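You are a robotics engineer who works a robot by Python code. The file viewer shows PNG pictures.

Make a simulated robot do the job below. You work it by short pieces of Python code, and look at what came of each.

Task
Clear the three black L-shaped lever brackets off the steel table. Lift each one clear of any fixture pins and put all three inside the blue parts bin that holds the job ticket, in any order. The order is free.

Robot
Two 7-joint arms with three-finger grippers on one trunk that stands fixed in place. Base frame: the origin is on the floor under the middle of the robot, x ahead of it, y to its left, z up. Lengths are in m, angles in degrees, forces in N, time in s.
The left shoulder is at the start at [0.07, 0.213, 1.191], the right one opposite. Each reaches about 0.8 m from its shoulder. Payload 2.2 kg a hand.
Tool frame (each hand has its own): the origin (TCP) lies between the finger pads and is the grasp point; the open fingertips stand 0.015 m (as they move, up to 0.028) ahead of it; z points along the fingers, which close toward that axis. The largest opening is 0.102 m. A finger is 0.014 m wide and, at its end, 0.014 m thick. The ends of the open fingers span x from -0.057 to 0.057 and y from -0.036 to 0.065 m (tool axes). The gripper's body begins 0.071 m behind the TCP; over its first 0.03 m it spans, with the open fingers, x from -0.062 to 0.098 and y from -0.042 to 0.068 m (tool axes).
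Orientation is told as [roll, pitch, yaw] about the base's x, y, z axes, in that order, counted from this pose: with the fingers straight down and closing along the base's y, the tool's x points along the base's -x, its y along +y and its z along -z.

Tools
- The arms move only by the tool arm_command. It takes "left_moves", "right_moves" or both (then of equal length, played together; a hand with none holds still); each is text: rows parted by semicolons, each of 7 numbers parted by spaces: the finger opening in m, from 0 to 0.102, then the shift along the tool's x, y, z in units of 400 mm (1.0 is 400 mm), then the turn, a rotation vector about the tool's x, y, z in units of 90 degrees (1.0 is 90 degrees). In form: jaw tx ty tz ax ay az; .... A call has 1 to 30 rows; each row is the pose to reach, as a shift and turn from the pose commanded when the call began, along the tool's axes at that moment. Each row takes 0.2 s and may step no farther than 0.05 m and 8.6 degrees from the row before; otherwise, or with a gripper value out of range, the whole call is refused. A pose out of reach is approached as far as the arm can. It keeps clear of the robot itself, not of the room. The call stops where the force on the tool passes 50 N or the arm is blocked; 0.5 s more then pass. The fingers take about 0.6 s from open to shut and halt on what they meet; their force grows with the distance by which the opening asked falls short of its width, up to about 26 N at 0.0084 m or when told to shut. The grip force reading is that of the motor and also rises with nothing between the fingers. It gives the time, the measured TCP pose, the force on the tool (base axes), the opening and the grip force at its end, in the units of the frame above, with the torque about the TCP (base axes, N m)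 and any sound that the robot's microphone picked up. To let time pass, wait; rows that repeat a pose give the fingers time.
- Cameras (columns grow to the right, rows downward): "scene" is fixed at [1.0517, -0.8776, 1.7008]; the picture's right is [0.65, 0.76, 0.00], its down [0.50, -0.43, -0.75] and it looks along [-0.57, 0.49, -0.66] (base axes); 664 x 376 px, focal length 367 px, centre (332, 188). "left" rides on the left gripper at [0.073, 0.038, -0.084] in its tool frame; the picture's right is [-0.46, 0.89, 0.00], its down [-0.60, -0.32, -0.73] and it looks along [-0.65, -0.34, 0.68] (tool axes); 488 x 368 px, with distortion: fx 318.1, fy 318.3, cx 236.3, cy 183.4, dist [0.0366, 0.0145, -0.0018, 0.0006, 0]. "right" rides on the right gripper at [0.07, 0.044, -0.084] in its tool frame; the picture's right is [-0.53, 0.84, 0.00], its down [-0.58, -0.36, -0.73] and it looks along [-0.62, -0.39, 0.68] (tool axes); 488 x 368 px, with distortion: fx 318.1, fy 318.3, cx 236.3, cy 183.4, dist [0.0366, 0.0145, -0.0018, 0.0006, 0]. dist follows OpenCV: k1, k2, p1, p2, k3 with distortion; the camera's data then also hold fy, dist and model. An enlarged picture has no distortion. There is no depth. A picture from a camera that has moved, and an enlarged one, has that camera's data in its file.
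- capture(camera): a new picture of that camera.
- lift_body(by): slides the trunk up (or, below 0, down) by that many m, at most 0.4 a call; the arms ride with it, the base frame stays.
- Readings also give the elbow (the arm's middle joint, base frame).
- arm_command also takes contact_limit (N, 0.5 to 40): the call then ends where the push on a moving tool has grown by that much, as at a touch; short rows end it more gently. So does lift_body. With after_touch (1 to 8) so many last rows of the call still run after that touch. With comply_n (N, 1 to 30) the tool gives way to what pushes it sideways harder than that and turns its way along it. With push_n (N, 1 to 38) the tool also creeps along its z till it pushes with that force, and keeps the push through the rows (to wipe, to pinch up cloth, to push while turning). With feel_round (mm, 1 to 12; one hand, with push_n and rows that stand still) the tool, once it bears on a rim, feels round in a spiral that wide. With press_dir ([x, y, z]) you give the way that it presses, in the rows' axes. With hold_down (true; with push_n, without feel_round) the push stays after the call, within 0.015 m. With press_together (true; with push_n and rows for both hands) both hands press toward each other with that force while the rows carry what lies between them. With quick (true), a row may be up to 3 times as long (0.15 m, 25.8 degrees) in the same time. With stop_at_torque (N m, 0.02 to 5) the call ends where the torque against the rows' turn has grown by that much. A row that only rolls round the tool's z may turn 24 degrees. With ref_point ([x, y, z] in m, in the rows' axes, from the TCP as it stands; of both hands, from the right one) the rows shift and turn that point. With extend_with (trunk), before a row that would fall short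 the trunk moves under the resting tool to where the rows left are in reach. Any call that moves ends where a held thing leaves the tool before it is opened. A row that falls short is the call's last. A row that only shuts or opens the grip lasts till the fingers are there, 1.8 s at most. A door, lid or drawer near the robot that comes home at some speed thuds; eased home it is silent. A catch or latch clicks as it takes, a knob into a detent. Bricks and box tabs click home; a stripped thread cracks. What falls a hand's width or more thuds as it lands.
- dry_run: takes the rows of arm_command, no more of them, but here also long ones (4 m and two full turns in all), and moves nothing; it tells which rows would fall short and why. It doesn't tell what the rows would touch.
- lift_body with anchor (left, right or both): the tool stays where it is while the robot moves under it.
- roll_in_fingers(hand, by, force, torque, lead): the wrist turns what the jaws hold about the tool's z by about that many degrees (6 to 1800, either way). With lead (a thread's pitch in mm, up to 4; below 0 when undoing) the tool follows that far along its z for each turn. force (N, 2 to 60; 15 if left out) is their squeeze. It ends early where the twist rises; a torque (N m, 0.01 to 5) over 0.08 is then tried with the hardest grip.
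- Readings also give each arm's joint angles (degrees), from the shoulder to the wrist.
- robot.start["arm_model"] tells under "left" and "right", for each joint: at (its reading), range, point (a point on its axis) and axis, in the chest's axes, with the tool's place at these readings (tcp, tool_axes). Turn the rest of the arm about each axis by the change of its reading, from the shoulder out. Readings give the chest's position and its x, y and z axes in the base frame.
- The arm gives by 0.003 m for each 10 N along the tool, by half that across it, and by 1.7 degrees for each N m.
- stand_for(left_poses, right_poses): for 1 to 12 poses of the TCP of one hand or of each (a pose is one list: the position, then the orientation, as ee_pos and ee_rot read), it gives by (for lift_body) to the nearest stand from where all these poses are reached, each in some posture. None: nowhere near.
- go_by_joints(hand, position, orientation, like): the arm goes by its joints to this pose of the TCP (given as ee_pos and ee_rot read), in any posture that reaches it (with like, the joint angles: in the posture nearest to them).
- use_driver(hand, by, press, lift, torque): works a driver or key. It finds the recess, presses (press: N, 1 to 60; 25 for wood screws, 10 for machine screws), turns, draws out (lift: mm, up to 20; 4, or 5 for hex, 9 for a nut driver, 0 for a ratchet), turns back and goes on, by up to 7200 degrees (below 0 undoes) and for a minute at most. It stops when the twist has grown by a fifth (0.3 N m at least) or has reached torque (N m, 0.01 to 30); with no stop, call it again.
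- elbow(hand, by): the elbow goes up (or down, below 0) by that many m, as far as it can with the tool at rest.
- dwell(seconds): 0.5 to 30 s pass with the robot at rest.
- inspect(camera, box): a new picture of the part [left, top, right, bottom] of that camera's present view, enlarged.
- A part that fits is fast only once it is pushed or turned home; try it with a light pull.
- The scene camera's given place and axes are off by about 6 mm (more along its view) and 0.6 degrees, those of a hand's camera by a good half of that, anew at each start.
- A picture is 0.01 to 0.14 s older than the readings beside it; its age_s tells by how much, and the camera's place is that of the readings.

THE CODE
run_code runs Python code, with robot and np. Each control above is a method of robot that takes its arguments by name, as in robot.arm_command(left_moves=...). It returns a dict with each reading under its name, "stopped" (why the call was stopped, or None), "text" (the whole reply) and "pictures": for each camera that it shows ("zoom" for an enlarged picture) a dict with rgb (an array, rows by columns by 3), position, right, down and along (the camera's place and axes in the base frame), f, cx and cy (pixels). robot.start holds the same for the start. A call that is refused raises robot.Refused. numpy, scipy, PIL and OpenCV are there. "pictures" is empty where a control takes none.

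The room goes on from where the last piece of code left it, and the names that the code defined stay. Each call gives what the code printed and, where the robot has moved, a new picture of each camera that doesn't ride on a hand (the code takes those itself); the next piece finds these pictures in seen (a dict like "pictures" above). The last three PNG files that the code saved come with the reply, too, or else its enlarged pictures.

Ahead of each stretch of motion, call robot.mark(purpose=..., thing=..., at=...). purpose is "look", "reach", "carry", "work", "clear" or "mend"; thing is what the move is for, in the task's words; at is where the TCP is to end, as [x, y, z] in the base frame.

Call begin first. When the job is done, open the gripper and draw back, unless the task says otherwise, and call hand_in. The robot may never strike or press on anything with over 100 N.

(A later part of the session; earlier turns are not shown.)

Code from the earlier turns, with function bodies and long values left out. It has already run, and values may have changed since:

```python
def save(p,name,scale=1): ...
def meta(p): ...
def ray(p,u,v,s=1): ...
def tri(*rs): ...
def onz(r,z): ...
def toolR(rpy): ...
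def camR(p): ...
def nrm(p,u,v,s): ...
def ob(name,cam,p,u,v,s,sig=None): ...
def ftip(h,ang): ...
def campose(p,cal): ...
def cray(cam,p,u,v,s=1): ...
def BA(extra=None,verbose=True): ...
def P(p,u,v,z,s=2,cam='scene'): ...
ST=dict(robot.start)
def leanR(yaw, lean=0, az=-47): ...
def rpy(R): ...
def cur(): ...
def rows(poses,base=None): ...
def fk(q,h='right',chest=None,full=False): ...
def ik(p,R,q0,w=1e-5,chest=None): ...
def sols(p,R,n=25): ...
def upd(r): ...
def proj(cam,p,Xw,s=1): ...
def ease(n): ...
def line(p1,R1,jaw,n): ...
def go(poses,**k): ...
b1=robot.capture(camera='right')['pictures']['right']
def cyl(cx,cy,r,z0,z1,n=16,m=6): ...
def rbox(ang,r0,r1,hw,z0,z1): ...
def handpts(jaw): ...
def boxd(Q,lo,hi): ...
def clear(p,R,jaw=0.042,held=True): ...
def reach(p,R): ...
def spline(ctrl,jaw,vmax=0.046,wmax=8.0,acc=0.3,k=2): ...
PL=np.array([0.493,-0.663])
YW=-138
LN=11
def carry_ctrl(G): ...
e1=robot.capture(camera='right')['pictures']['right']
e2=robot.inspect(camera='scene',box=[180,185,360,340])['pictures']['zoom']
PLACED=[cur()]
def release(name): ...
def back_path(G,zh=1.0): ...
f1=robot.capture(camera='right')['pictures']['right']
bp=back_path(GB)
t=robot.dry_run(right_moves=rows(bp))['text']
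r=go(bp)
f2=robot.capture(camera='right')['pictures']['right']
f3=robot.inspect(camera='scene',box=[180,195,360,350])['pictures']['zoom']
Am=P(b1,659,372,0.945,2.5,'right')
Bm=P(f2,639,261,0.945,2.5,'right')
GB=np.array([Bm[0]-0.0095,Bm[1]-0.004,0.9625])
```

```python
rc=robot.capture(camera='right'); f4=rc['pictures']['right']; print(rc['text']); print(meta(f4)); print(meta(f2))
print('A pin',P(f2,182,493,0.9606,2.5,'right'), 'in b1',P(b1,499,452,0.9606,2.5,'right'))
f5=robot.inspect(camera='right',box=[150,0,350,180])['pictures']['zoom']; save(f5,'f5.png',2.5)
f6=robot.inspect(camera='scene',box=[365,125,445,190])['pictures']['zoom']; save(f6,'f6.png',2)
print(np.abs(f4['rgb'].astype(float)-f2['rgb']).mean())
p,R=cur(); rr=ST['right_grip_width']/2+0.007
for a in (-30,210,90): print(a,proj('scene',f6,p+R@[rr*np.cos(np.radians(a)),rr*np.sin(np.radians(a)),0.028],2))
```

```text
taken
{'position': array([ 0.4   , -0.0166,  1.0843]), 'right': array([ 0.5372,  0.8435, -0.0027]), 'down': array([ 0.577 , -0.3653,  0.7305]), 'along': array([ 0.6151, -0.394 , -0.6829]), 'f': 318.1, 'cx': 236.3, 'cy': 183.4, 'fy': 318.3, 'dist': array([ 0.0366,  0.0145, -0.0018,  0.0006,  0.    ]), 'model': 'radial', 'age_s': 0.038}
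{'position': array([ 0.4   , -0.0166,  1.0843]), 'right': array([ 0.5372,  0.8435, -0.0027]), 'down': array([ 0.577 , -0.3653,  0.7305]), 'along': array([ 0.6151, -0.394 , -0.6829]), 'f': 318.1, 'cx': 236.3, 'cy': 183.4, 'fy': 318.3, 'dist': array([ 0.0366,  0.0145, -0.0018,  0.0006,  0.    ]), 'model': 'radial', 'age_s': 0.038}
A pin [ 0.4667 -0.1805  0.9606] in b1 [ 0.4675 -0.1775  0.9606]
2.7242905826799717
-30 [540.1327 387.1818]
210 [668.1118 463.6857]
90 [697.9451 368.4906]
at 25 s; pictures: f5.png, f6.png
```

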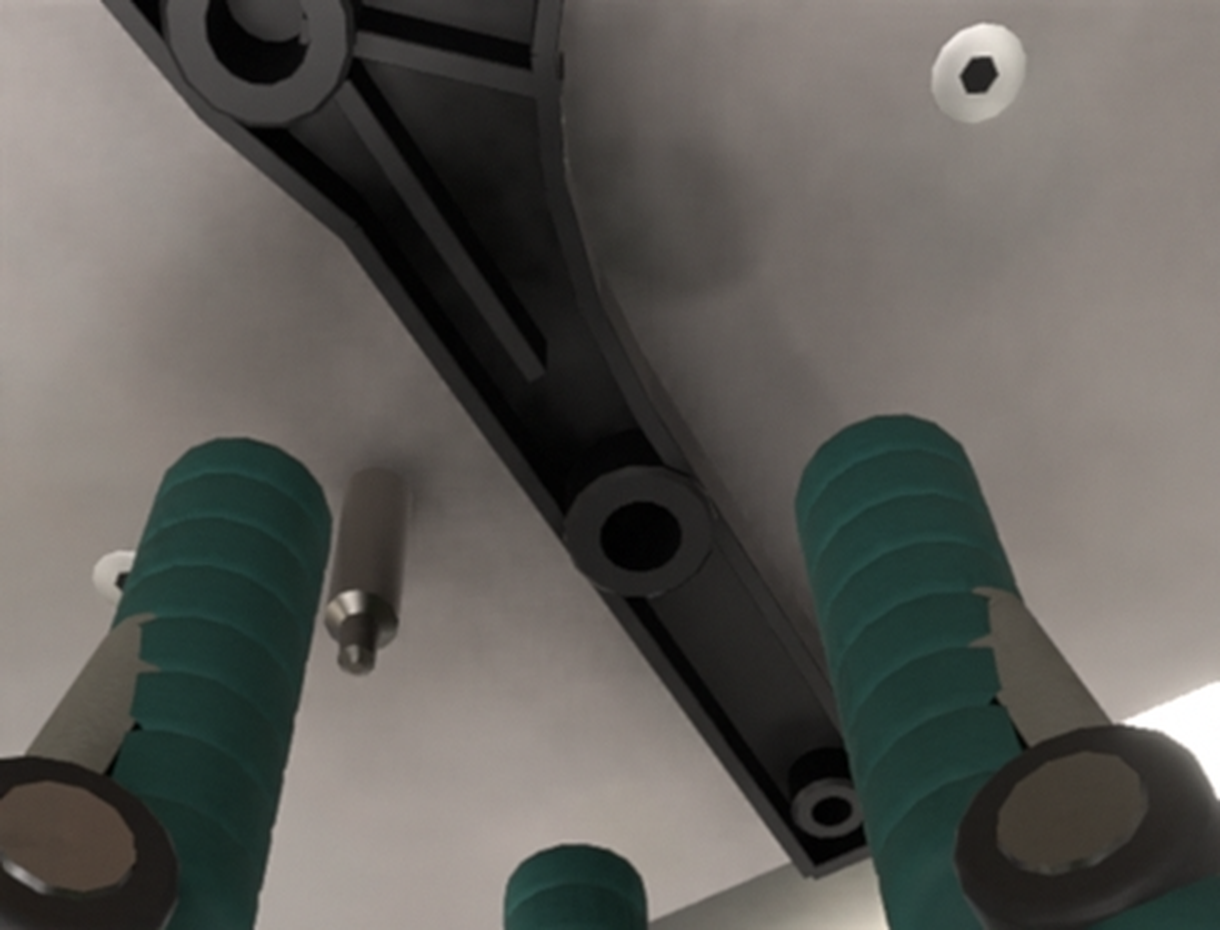

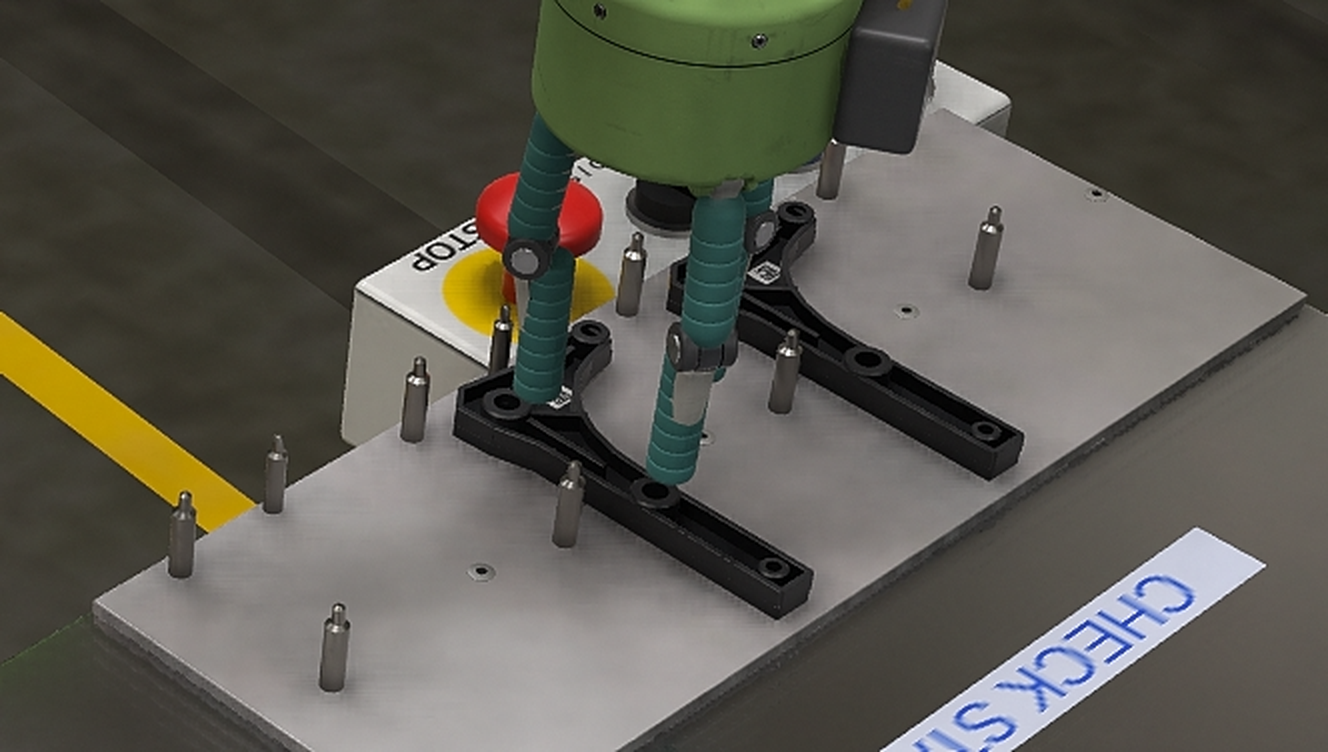

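```python
GB=np.array([0.4695,-0.0620,0.9627])
robot.mark(purpose='reach',thing='black L-shaped lever bracket (second)',at=GB.tolist())
r=go(line(GB,leanR(0),0.044,4))
b3=robot.capture(camera='right')['pictures']['right']; save(b3,'b3.png',2.5)
assert r['stopped'] is None and np.linalg.norm(r['right_contact_force'])<4 and np.linalg.norm(np.array(r['right_ee_pos'])-GB)<0.003
r=upd(robot.arm_command(right_moves='0 0 0 0 0 0 0'))
c3=robot.capture(camera='right')['pictures']['right']; save(c3,'c3.png',2.5)
c4=robot.inspect(camera='scene',box=[360,125,450,190])['pictures']['zoom']; save(c4,'c4.png',2)
```

```text
{'stopped': None, 'clock': 26.0, 'right_ee_pos': [0.4706, -0.0623, 0.9627], 'right_ee_rot': [-0.1, 0.1, -0.1], 'right_contact_force': [-0.2, -0.4, 1.6], 'right_moment': [-0.03, -0.03, -0.01], 'right_grip_width': 0.0414, 'right_grasp_force': 0.0, 'right_joint angles': [103.8, 22.9, -110.8, 97.1, -78.7, 73.6, -109.7], 'right_elbow': [0.3549, -0.3078, 1.2508], 'chest position': [0.0, 0.0013, 1.1898]}
TEXT ["right joints allow a turn about the tool's z of: [300.0, -60.0]"]
{'stopped': None, 'clock': 26.8, 'right_ee_pos': [0.4707, -0.0625, 0.9628], 'right_ee_rot': [-0.1, 0.0, -0.1], 'right_contact_force': [0.5, -0.5, -0.2], 'right_moment': [-0.03, 0.02, 0.0], 'right_grip_width': 0.019, 'right_grasp_force': 25.5, 'right_joint angles': [103.9, 23.0, -110.8, 97.2, -78.8, 73.6, -109.6], 'right_elbow': [0.3549, -0.3078, 1.2508], 'chest position': [0.0, 0.0013, 1.1898]}
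TEXT ["right joints allow a turn about the tool's z of: [300.0, -60.0]"]
at 27 s; pictures: scene, b3.png, c3.png, c4.png
```

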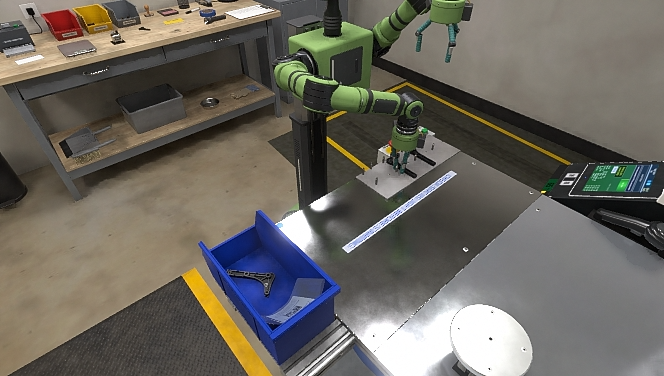

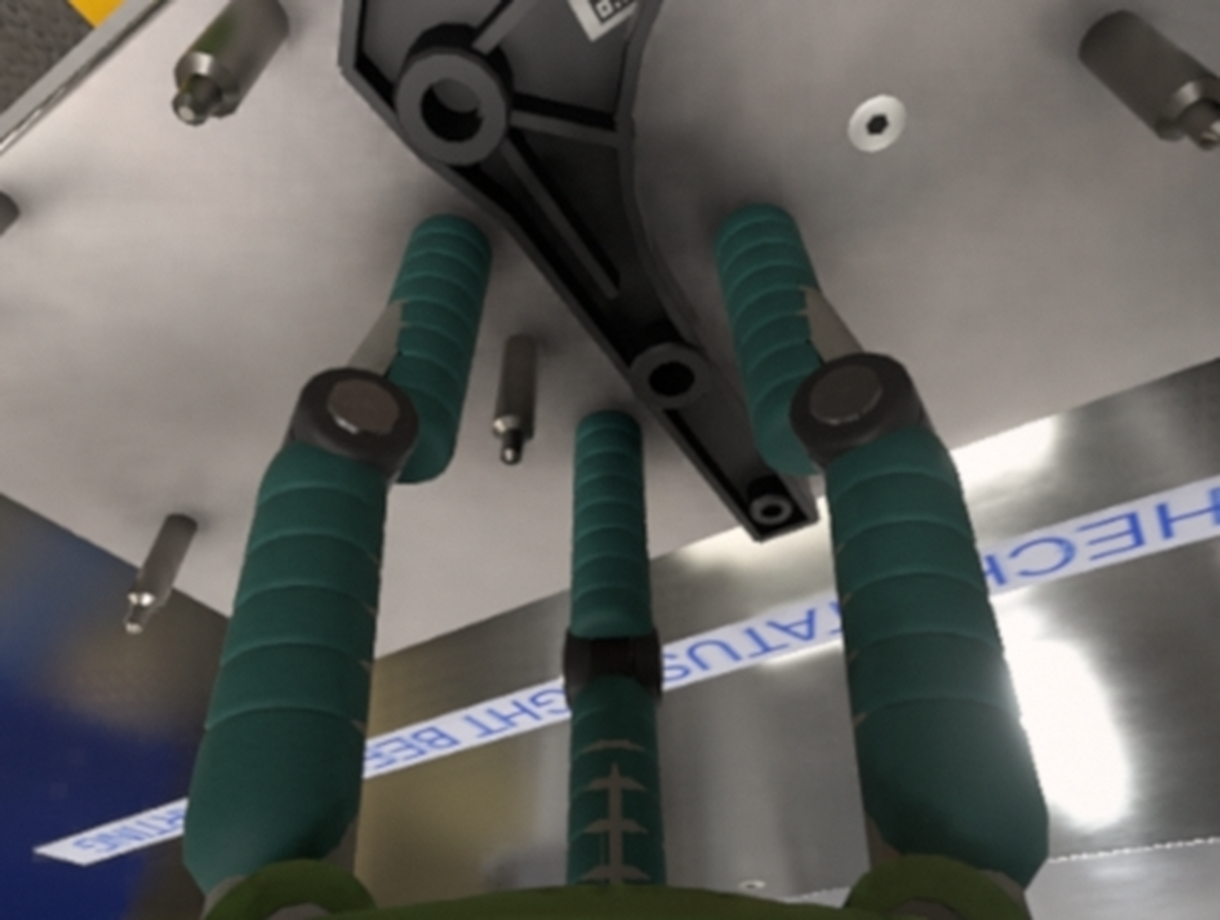

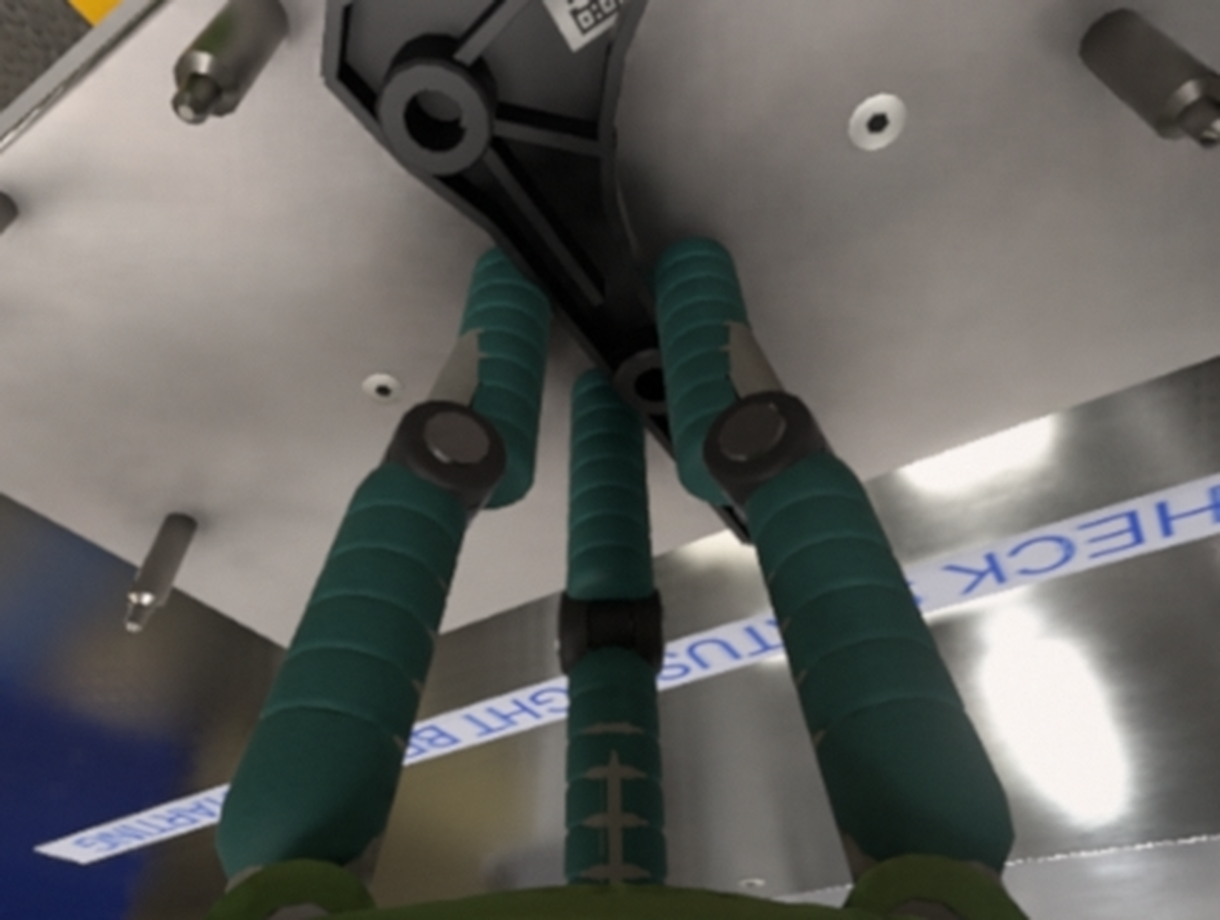

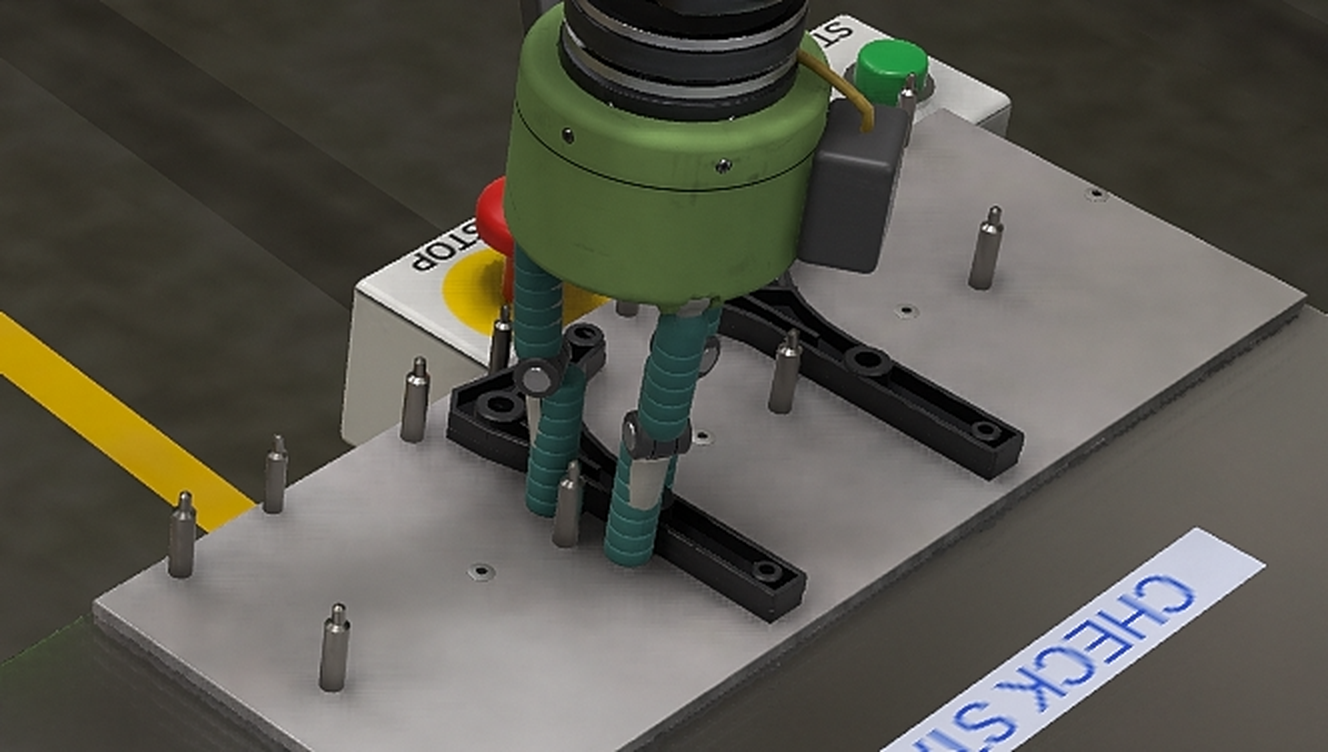

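```python
p0,Rp=PLACED[0]
print('held mid boss at first placing',p0+Rp@[-0.009,0.0042,0.025],'corner',p0+Rp@[0.047,0.0042,0.025])
PL=np.array([0.4935,-0.6625]);YW=-138.4
def full_carry(zend):
    p,_=cur()
    return spline(carry_ctrl(p)[:-1]+[[*PL,1.135,YW,14.5],[*PL,1.08,YW,13],[*PL,zend,YW,LN]],0,wmax=8.3,vmax=0.048)
path=full_carry(0.98)
print(len(path),min(min(clear(q,R,0.02).values()) for j,q,R in path),max(reach(q,R) for j,q,R in path))
for j,q,R in path[-11:]: print(q,clear(q,R,0.02))
t=robot.dry_run(right_moves=rows(path))['text']; print(t); assert 'every row' in t and len(path)<=30
robot.mark(purpose='carry',thing='black L-shaped lever bracket (second) to the blue parts bin',at=[*PL.tolist(),0.962])
r=go(path)
e3=robot.capture(camera='right')['pictures']['right']; save(e3,'e3.png',2.5)
e4=robot.inspect(camera='scene',box=[195,225,315,310])['pictures']['zoom']; save(e4,'e4.png',2)
```

```text
held mid boss at first placing [ 0.4919 -0.6735  0.9255] corner [ 0.5338 -0.6364  0.9258]
25 0.0114 0.5784016801546517
[ 0.4772 -0.4312  1.1194] {'+y': 0.0908, '-y': 0.2468, 'front': 0.1477, 'ticket': 0.1843, 'ticket2': 0.1627}
[ 0.4788 -0.4672  1.1235] {'+y': 0.0628, '-y': 0.2117, 'front': 0.1325, 'ticket': 0.1784, 'ticket2': 0.155}
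[ 0.481  -0.5056  1.1271] {'+y': 0.0464, '-y': 0.1758, 'front': 0.125, 'ticket': 0.1678, 'ticket2': 0.1259}
[ 0.484  -0.5479  1.1298] {'+y': 0.0477, '-y': 0.138, 'front': 0.1251, 'ticket': 0.1473, 'ticket2': 0.0902}
[ 0.4878 -0.5937  1.1307] {'+y': 0.0429, '-y': 0.0989, 'front': 0.1241, 'ticket': 0.141, 'ticket2': 0.071}
[ 0.4916 -0.6396  1.1258] {'+y': 0.0383, '-y': 0.0614, 'front': 0.1172, 'ticket': 0.1348, 'ticket2': 0.0662}
[ 0.4935 -0.6625  1.0927] {'+y': 0.034, '-y': 0.0252, 'front': 0.0837, 'ticket': 0.1036, 'ticket2': 0.0437}
[ 0.4935 -0.6625  1.0469] {'+y': 0.031, '-y': 0.024, 'front': 0.0404, 'ticket': 0.0599, 'ticket2': 0.0391}
[ 0.4935 -0.6625  1.0112] {'+y': 0.0259, '-y': 0.0242, 'front': 0.0193, 'ticket': 0.0251, 'ticket2': 0.0393}
[ 0.4935 -0.6625  0.9889] {'+y': 0.0183, '-y': 0.0244, 'front': 0.0175, 'ticket': 0.0114, 'ticket2': 0.0331}
[ 0.4935 -0.6625  0.98  ] {'+y': 0.0173, '-y': 0.0244, 'front': 0.0175, 'ticket': 0.0114, 'ticket2': 0.0294}
every row is in reach
{'stopped': None, 'clock': 32.3, 'right_ee_pos': [0.4936, -0.6627, 0.9767], 'right_ee_rot': [10.8, 0.4, -138.4], 'right_contact_force': [-0.1, 0.6, 0.1], 'right_moment': [-0.02, 0.0, -0.01], 'right_grip_width': 0.019, 'right_grasp_force': 25.5, 'right_joint angles': [96.1, 58.6, -111.6, 26.3, -76.2, 75.1, -74.8], 'right_elbow': [0.2508, -0.4583, 1.1997], 'chest position': [0.0002, 0.0001, 1.1907]}
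TEXT ["right joints allow a turn about the tool's z of: [250.0, -90.0]"]
at 32 s; pictures: scene, e3.png, e4.png
```

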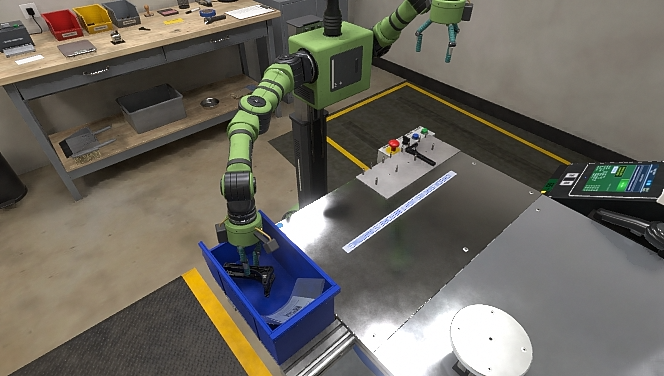

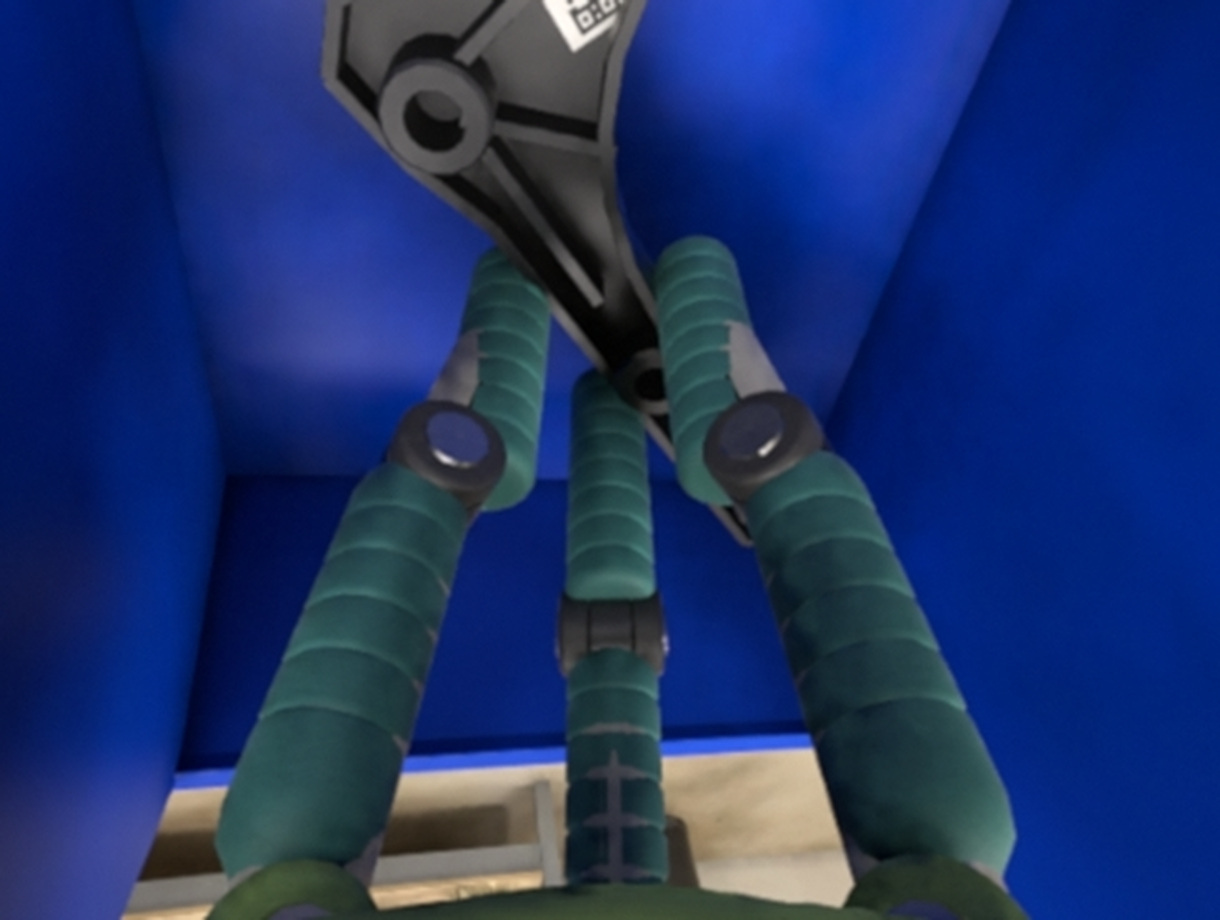

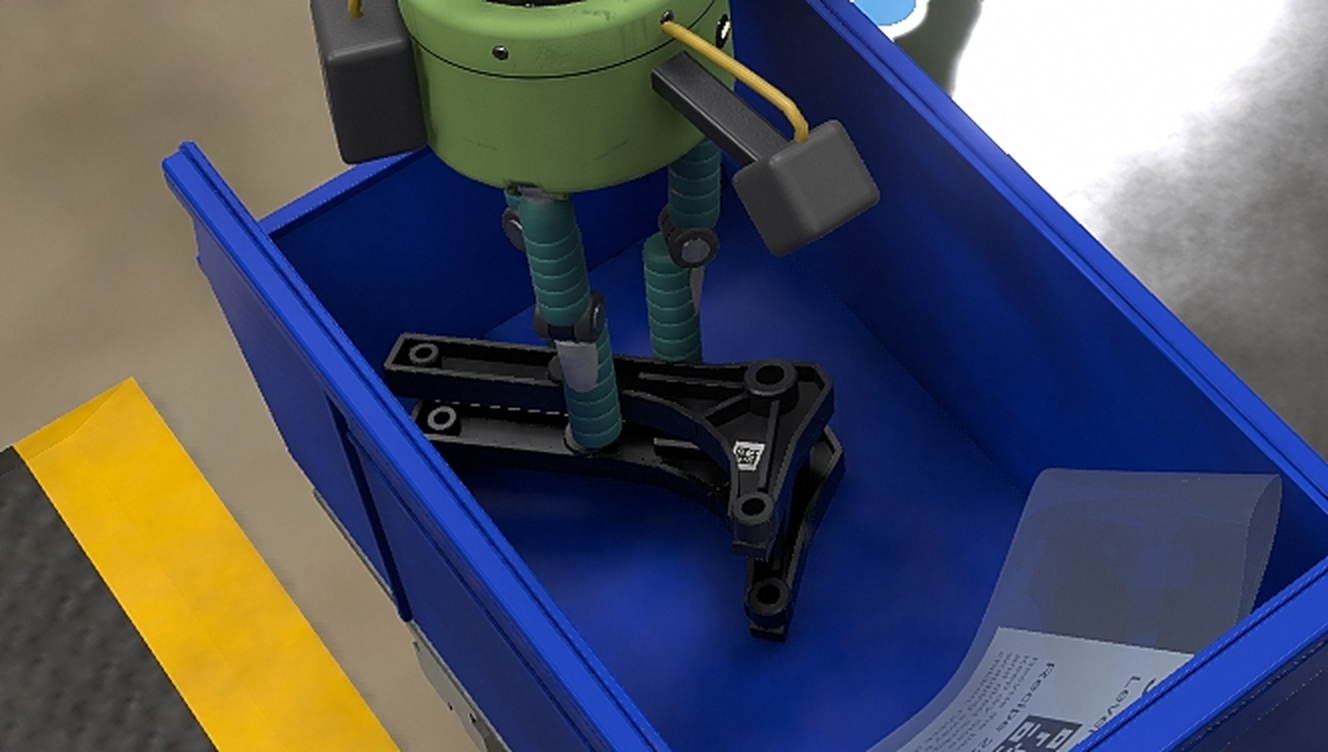

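```python
r=go(line([*PL,0.957],leanR(YW,LN),0,4),contact_limit=3.5)
assert r['right_ee_pos'][2]<0.968
PLACED.append(cur())
release('black L-shaped lever bracket (second)')
e5=robot.inspect(camera='scene',box=[195,225,315,310])['pictures']['zoom']; save(e5,'e5.png',2)
e6=robot.capture(camera='right')['pictures']['right']; save(e6,'e6.png',2)
S=ST
LT=np.array([ftip('left',a) for a in (90,210,330)]); print(LT)
def leftclear(path):
    q=np.array([103.9,23,-110.8,97.2,-78.8,73.6,-109.6]); out=[]
    for j,p,R in path:
        if p[1]<-0.25: continue
        q,e=ik(p,R,q); pts=fk(q,full=True)[2]; a,b=pts[3],pts[5]
        seg=a+np.linspace(0,1,30)[:,None]*(b-a)
        out.append((p.round(3).tolist(),round(float(np.linalg.norm(seg[:,None]-LT[None],axis=2).min()-0.045),3)))
    return out
GC=np.array([0.4695,0.0365,0.9627])
p,_=cur()
bpC=spline([[*p,YW,13.5],[p[0],p[1],1.125,YW,14],[0.478,-0.46,1.125,-105,8],[0.475,-0.15,1.015,-40,0],[GC[0],GC[1],1.008,0,0],[GC[0],GC[1],0.997,0,0]],0.044,wmax=8.3,vmax=0.048)
print(len(bpC),leftclear(bpC),min(min(clear(q,R,0.044,False).values()) for j,q,R in bpC))
print(robot.dry_run(right_moves=rows(bpC))['text'])
```

```text
{'stopped': None, 'clock': 33.7, 'right_ee_pos': [0.4938, -0.6628, 0.958], 'right_ee_rot': [10.9, 0.4, -138.4], 'right_contact_force': [0.3, -0.6, 2.8], 'right_moment': [-0.06, 0.03, 0.03], 'right_grip_width': 0.019, 'right_grasp_force': 26.0, 'right_joint angles': [92.9, 58.3, -110.9, 25.5, -75.1, 73.0, -75.1], 'right_elbow': [0.2505, -0.4558, 1.1901], 'chest position': [-0.0002, 0.0006, 1.1908]}
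TEXT ["right joints allow a turn about the tool's z of: [250.0, -90.0]"]
{'stopped': None, 'clock': 34.3, 'right_ee_pos': [0.4937, -0.6624, 0.9583], 'right_ee_rot': [10.9, 0.4, -138.4], 'right_contact_force': [0.0, -0.2, 4.1], 'right_moment': [-0.02, 0.01, 0.01], 'right_grip_width': 0.0422, 'right_grasp_force': 0.0, 'right_joint angles': [93.2, 58.6, -111.0, 26.3, -75.3, 72.9, -74.7], 'right_elbow': [0.2498, -0.4548, 1.1927], 'chest position': [-0.0002, 0.0006, 1.1912]}
TEXT ["right joints allow a turn about the tool's z of: [250.0, -90.0]"]
{'stopped': None, 'clock': 36.0, 'right_ee_pos': [0.4932, -0.6629, 1.0988], 'right_ee_rot': [13.5, 0.5, -138.3], 'right_contact_force': [-0.3, 0.2, -0.2], 'right_moment': [0.02, 0.0, 0.03], 'right_grip_width': 0.0422, 'right_grasp_force': 0.0, 'right_joint angles': [114.9, 56.5, -118.9, 25.2, -80.2, 85.7, -75.5], 'right_elbow': [0.2458, -0.4527, 1.258], 'chest position': [-0.0003, 0.0004, 1.1907]}
TEXT ["right joints allow a turn about the tool's z of: [250.0, -90.0]"]
[[ 0.4765  0.0828  1.3091]
 [ 0.4272 -0.0026  1.3091]
 [ 0.5258 -0.0026  1.3091]]
21 [([0.476, -0.238, 1.048], 0.193), ([0.475, -0.2, 1.037], 0.162), ([0.475, -0.162, 1.027], 0.132), ([0.474, -0.125, 1.019], 0.105), ([0.473, -0.087, 1.014], 0.081), ([0.472, -0.049, 1.011], 0.061), ([0.471, -0.013, 1.009], 0.05), ([0.47, 0.015, 1.006], 0.044), ([0.47, 0.032, 1.002], 0.044), ([0.47, 0.036, 0.997], 0.047)] 0.0345
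every row is in reach
at 36 s; pictures: scene, e5.png, e6.png
```

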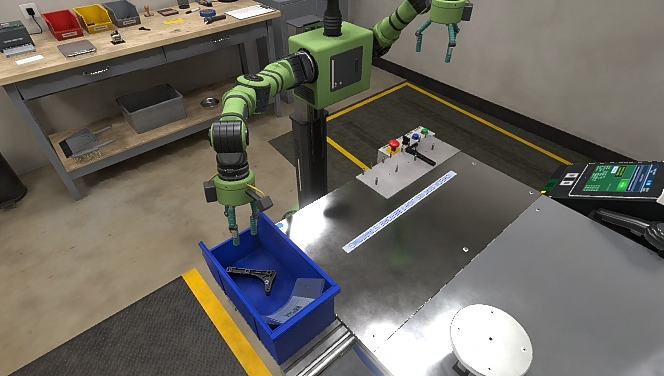

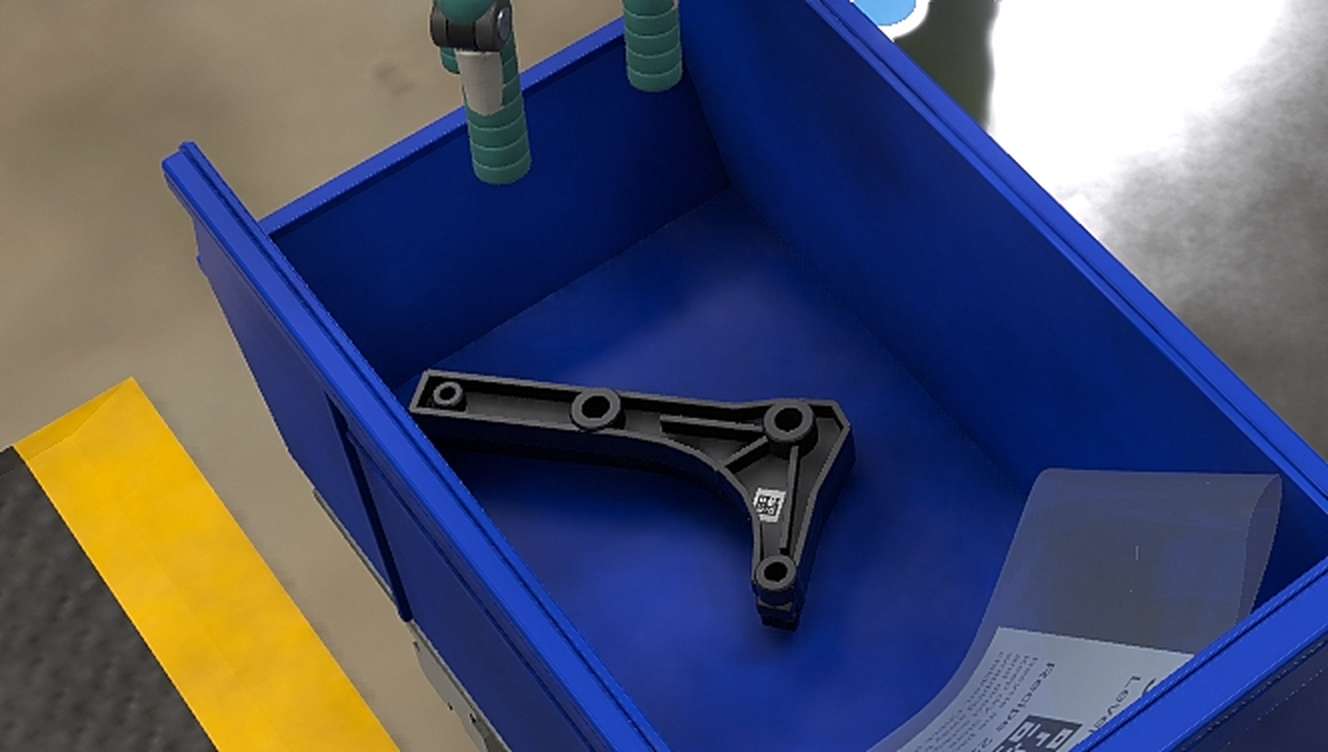

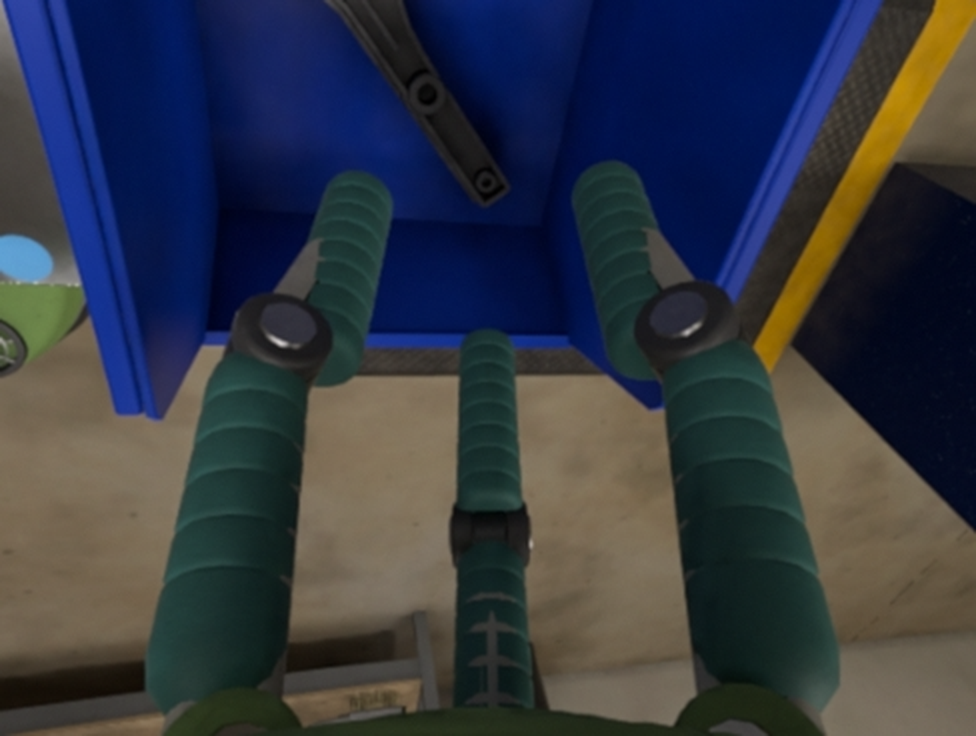

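```python
robot.mark(purpose='reach',thing='black L-shaped lever bracket (third)',at=GC.tolist())
r=go(bpC)
h1=robot.capture(camera='right')['pictures']['right']; save(h1,'h1.png',2.5)
print(r['left_ee_pos'],r['left_contact_force'])
```

```text
{'stopped': None, 'clock': 40.9, 'right_ee_pos': [0.4679, 0.0357, 0.994], 'right_ee_rot': [-0.1, -0.1, 0.2], 'right_contact_force': [0.1, -0.6, 0.9], 'right_moment': [-0.03, 0.03, -0.01], 'right_grip_width': 0.0422, 'right_grasp_force': 0.1, 'right_joint angles': [103.7, 6.4, -105.1, 83.9, -74.8, 78.5, -106.1], 'right_elbow': [0.3649, -0.2204, 1.257], 'chest position': [0.0009, -0.0008, 1.1909]}
TEXT ["right joints allow a turn about the tool's z of: [300.0, -60.0]"]
[0.4762, 0.0258, 1.3252] [1.0, 0.1, -0.1]
at 41 s; pictures: scene, h1.png
```

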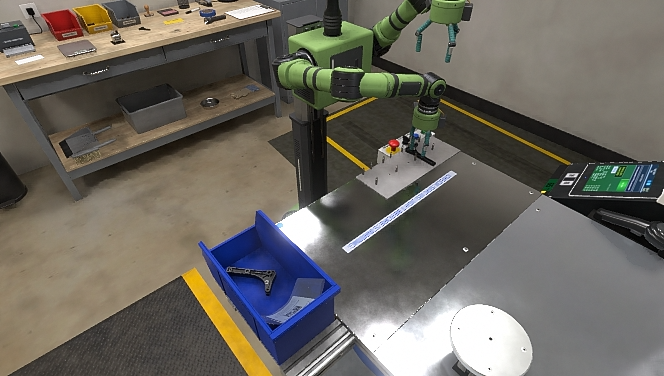

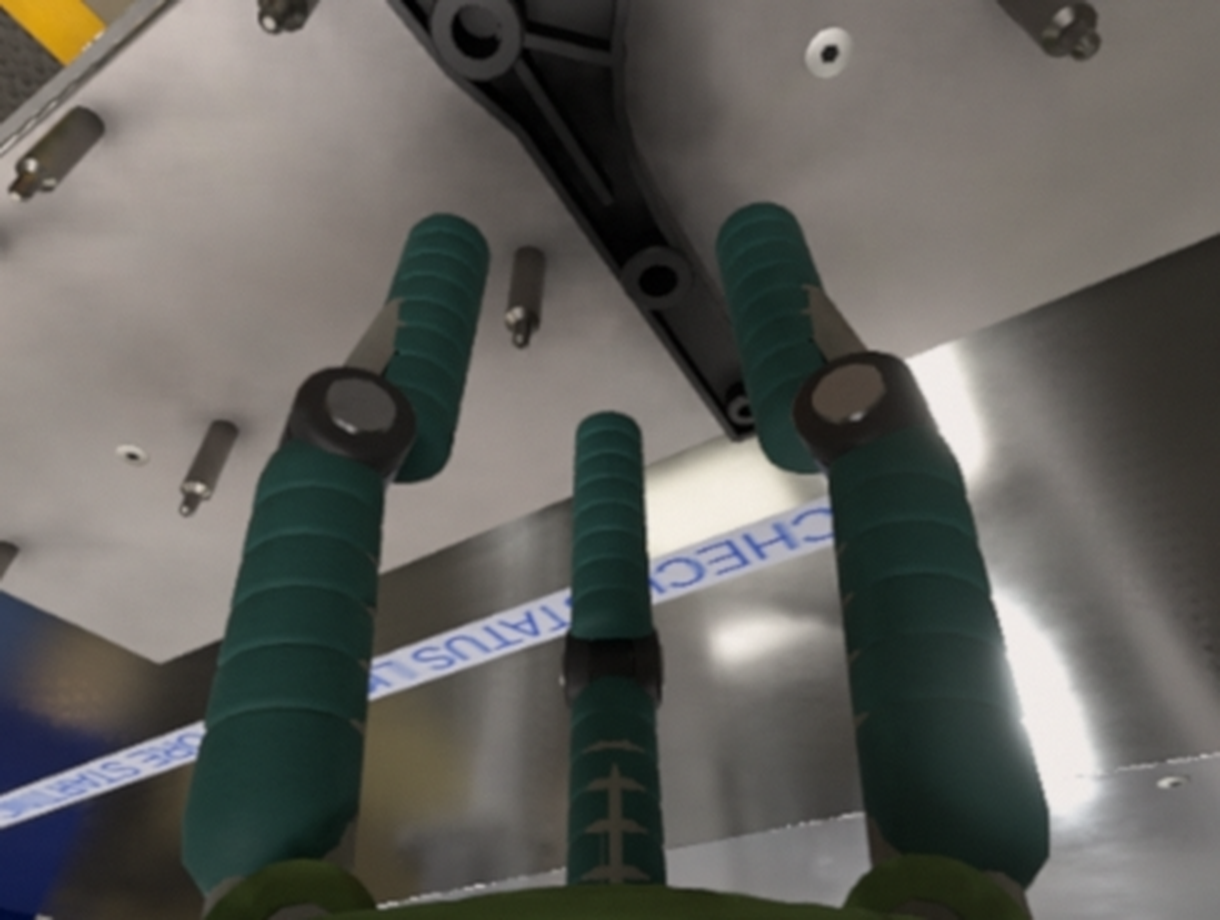

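```python
Cm=P(h1,657,279,0.945,2.5,'right'); print(Cm,P(h1,520,341,0.9606,2.5,'right'))
GC=np.array([Cm[0]-0.0088,Cm[1]-0.0035,0.9627]); print(GC)
assert abs(GC[1]-0.0365)<0.004 and abs(GC[0]-0.4695)<0.003
robot.mark(purpose='reach',thing='black L-shaped lever bracket (third)',at=GC.tolist())
r=go(line(GC,leanR(0),0.044,4))
b4=robot.capture(camera='right')['pictures']['right']; save(b4,'b4.png',2)
assert r['stopped'] is None and np.linalg.norm(r['right_contact_force'])<4 and np.linalg.norm(np.array(r['right_ee_pos'])-GC)<0.003
r=upd(robot.arm_command(right_moves='0 0 0 0 0 0 0'))
c5=robot.capture(camera='right')['pictures']['right']; save(c5,'c5.png',2.5)
c6=robot.inspect(camera='scene',box=[370,120,460,185])['pictures']['zoom']; save(c6,'c6.png',2)
```

```text
[0.4769 0.0418 0.945 ] [0.4654 0.0174 0.9606]
[0.4681 0.0383 0.9627]
{'stopped': None, 'clock': 42.1, 'right_ee_pos': [0.4689, 0.0386, 0.9637], 'right_ee_rot': [-0.2, -0.1, 0.1], 'right_contact_force': [-0.2, -0.1, 0.3], 'right_moment': [-0.05, 0.01, -0.03], 'right_grip_width': 0.0422, 'right_grasp_force': 0.1, 'right_joint angles': [100.7, 5.4, -106.9, 83.2, -77.3, 76.0, -105.4], 'right_elbow': [0.3685, -0.2127, 1.2417], 'chest position': [0.001, -0.0006, 1.1909]}
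TEXT ["right joints allow a turn about the tool's z of: [300.0, -60.0]"]
{'stopped': None, 'clock': 42.6, 'right_ee_pos': [0.4688, 0.0387, 0.9634], 'right_ee_rot': [-0.1, 0.2, 0.0], 'right_contact_force': [0.0, 0.0, 0.6], 'right_moment': [-0.02, 0.0, -0.02], 'right_grip_width': 0.0197, 'right_grasp_force': 25.6, 'right_joint angles': [100.5, 5.5, -106.8, 83.1, -77.2, 76.0, -105.6], 'right_elbow': [0.3715, -0.2142, 1.2371], 'chest position': [0.001, -0.0007, 1.1909]}
TEXT ["right joints allow a turn about the tool's z of: [300.0, -60.0]"]
at 43 s; pictures: scene, b4.png, c5.png, c6.png
```

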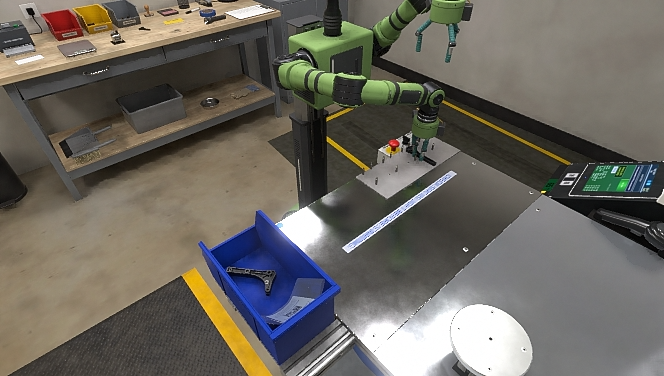

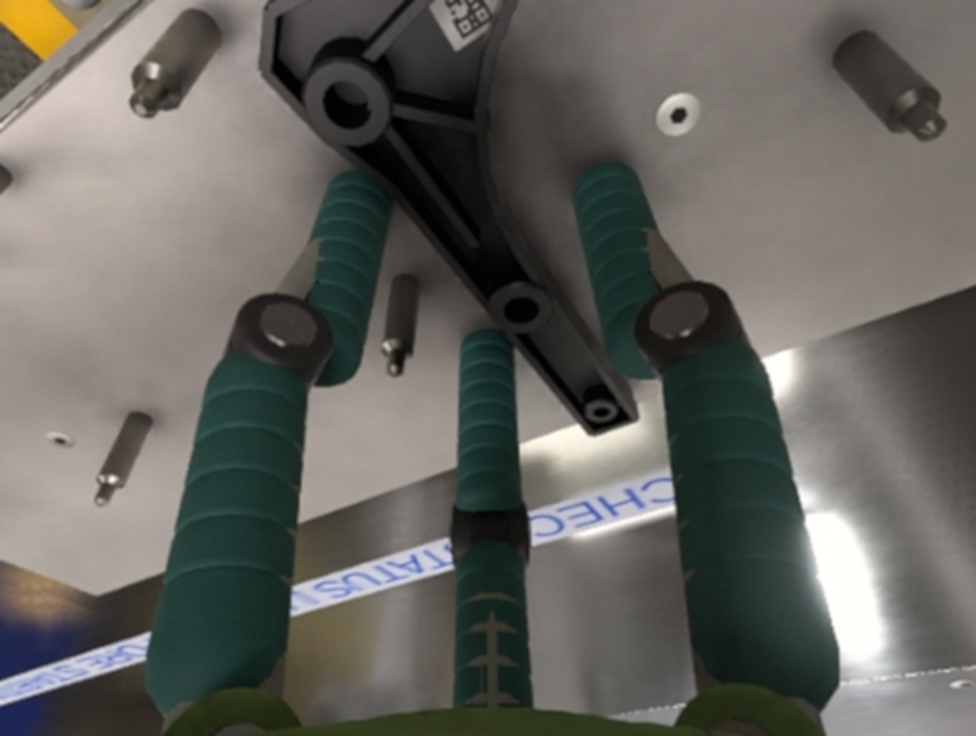

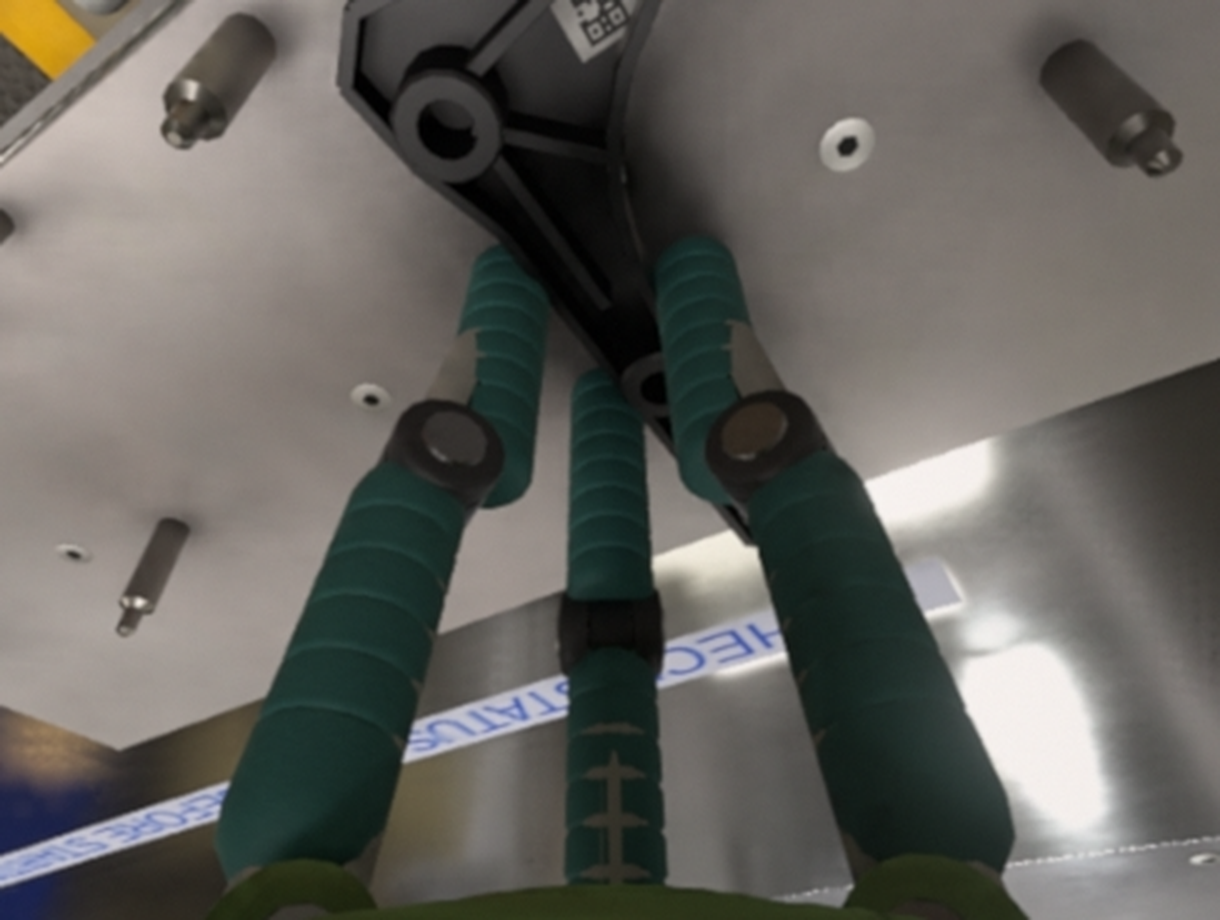

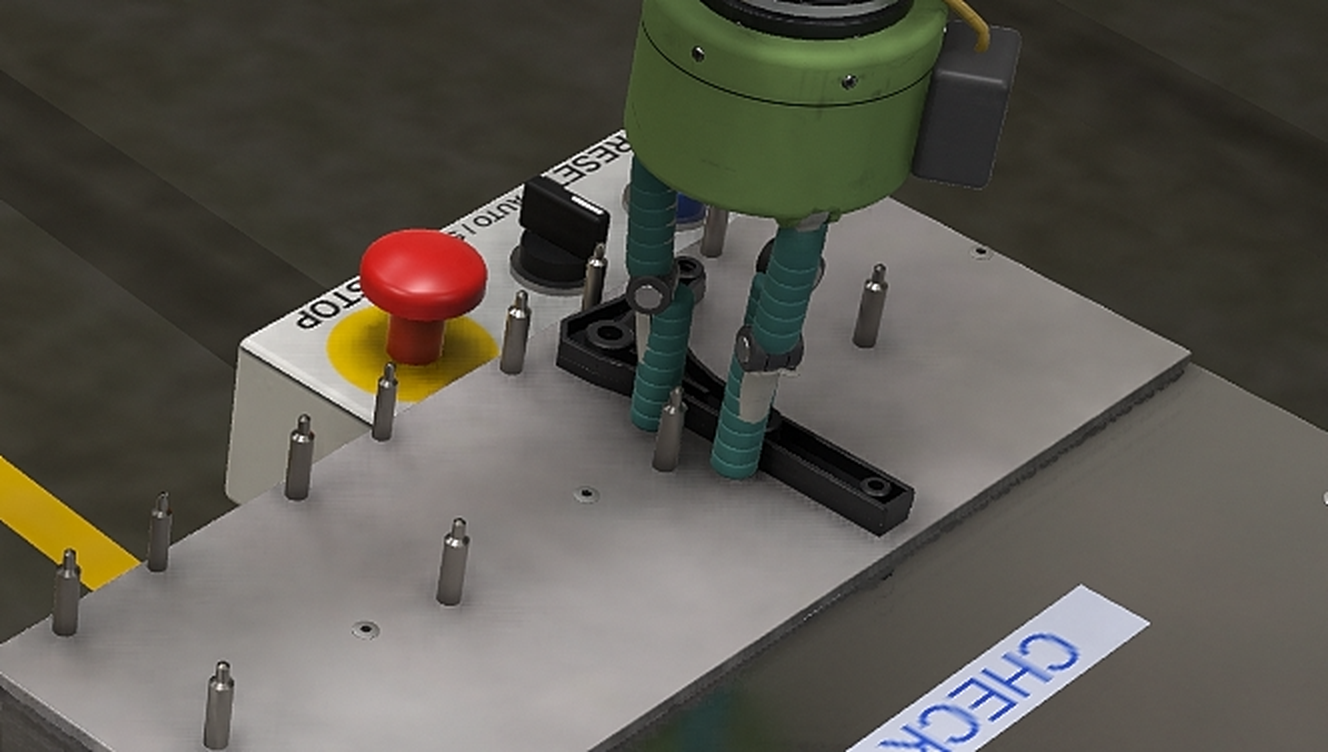

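```python
p,_=cur()
PL=np.array([0.495,-0.662])
lift=[(0,np.array([p[0],p[1],z]),leanR(0)) for z in (0.971,0.988,1.004)]
rest=spline([[p[0],p[1],1.004,0,0],[p[0]+0.002,p[1],1.014,0,0],[0.487,-0.15,1.02,-40,0],[0.478,-0.46,1.13,-105,8],[*PL,1.135,YW,14.5],[*PL,1.08,YW,13],[*PL,0.992,YW,LN]],0,wmax=8.3,vmax=0.048)
path=lift+rest
print(len(path),leftclear(path),min(min(clear(q,R,0.02).values()) for j,q,R in path),max(reach(q,R) for j,q,R in path))
assert min(c for _,c in leftclear(path))>0.03
t=robot.dry_run(right_moves=rows(path))['text']; print(t); assert 'every row' in t and len(path)<=30
robot.mark(purpose='carry',thing='black L-shaped lever bracket (third) to the blue parts bin',at=[*PL.tolist(),0.970])
r=go(path)
e7=robot.capture(camera='right')['pictures']['right']; save(e7,'e7.png',2)
e8=robot.inspect(camera='scene',box=[195,225,315,310])['pictures']['zoom']; save(e8,'e8.png',2)
```

```text
26 [([0.469, 0.039, 0.971], 0.067), ([0.469, 0.039, 0.988], 0.053), ([0.469, 0.039, 1.004], 0.04), ([0.47, 0.033, 1.008], 0.038), ([0.472, 0.016, 1.012], 0.039), ([0.475, -0.013, 1.015], 0.047), ([0.479, -0.051, 1.017], 0.059), ([0.481, -0.09, 1.02], 0.079), ([0.483, -0.128, 1.025], 0.105), ([0.484, -0.167, 1.033], 0.134), ([0.484, -0.206, 1.043], 0.165), ([0.484, -0.245, 1.055], 0.198)] 0.0102 0.5806655136832405
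every row is in reach
{'stopped': None, 'clock': 48.5, 'right_ee_pos': [0.4927, -0.662, 0.993], 'right_ee_rot': [11.0, 0.4, -138.5], 'right_contact_force': [0.2, 0.1, -0.2], 'right_moment': [0.02, -0.02, -0.02], 'right_grip_width': 0.0197, 'right_grasp_force': 25.5, 'right_joint angles': [99.4, 59.6, -112.6, 28.5, -77.7, 76.6, -73.5], 'right_elbow': [0.244, -0.4572, 1.2072], 'chest position': [-0.0008, -0.0001, 1.19]}
TEXT ["right joints allow a turn about the tool's z of: [250.0, -100.0]"]
at 49 s; pictures: scene, e7.png, e8.png
```

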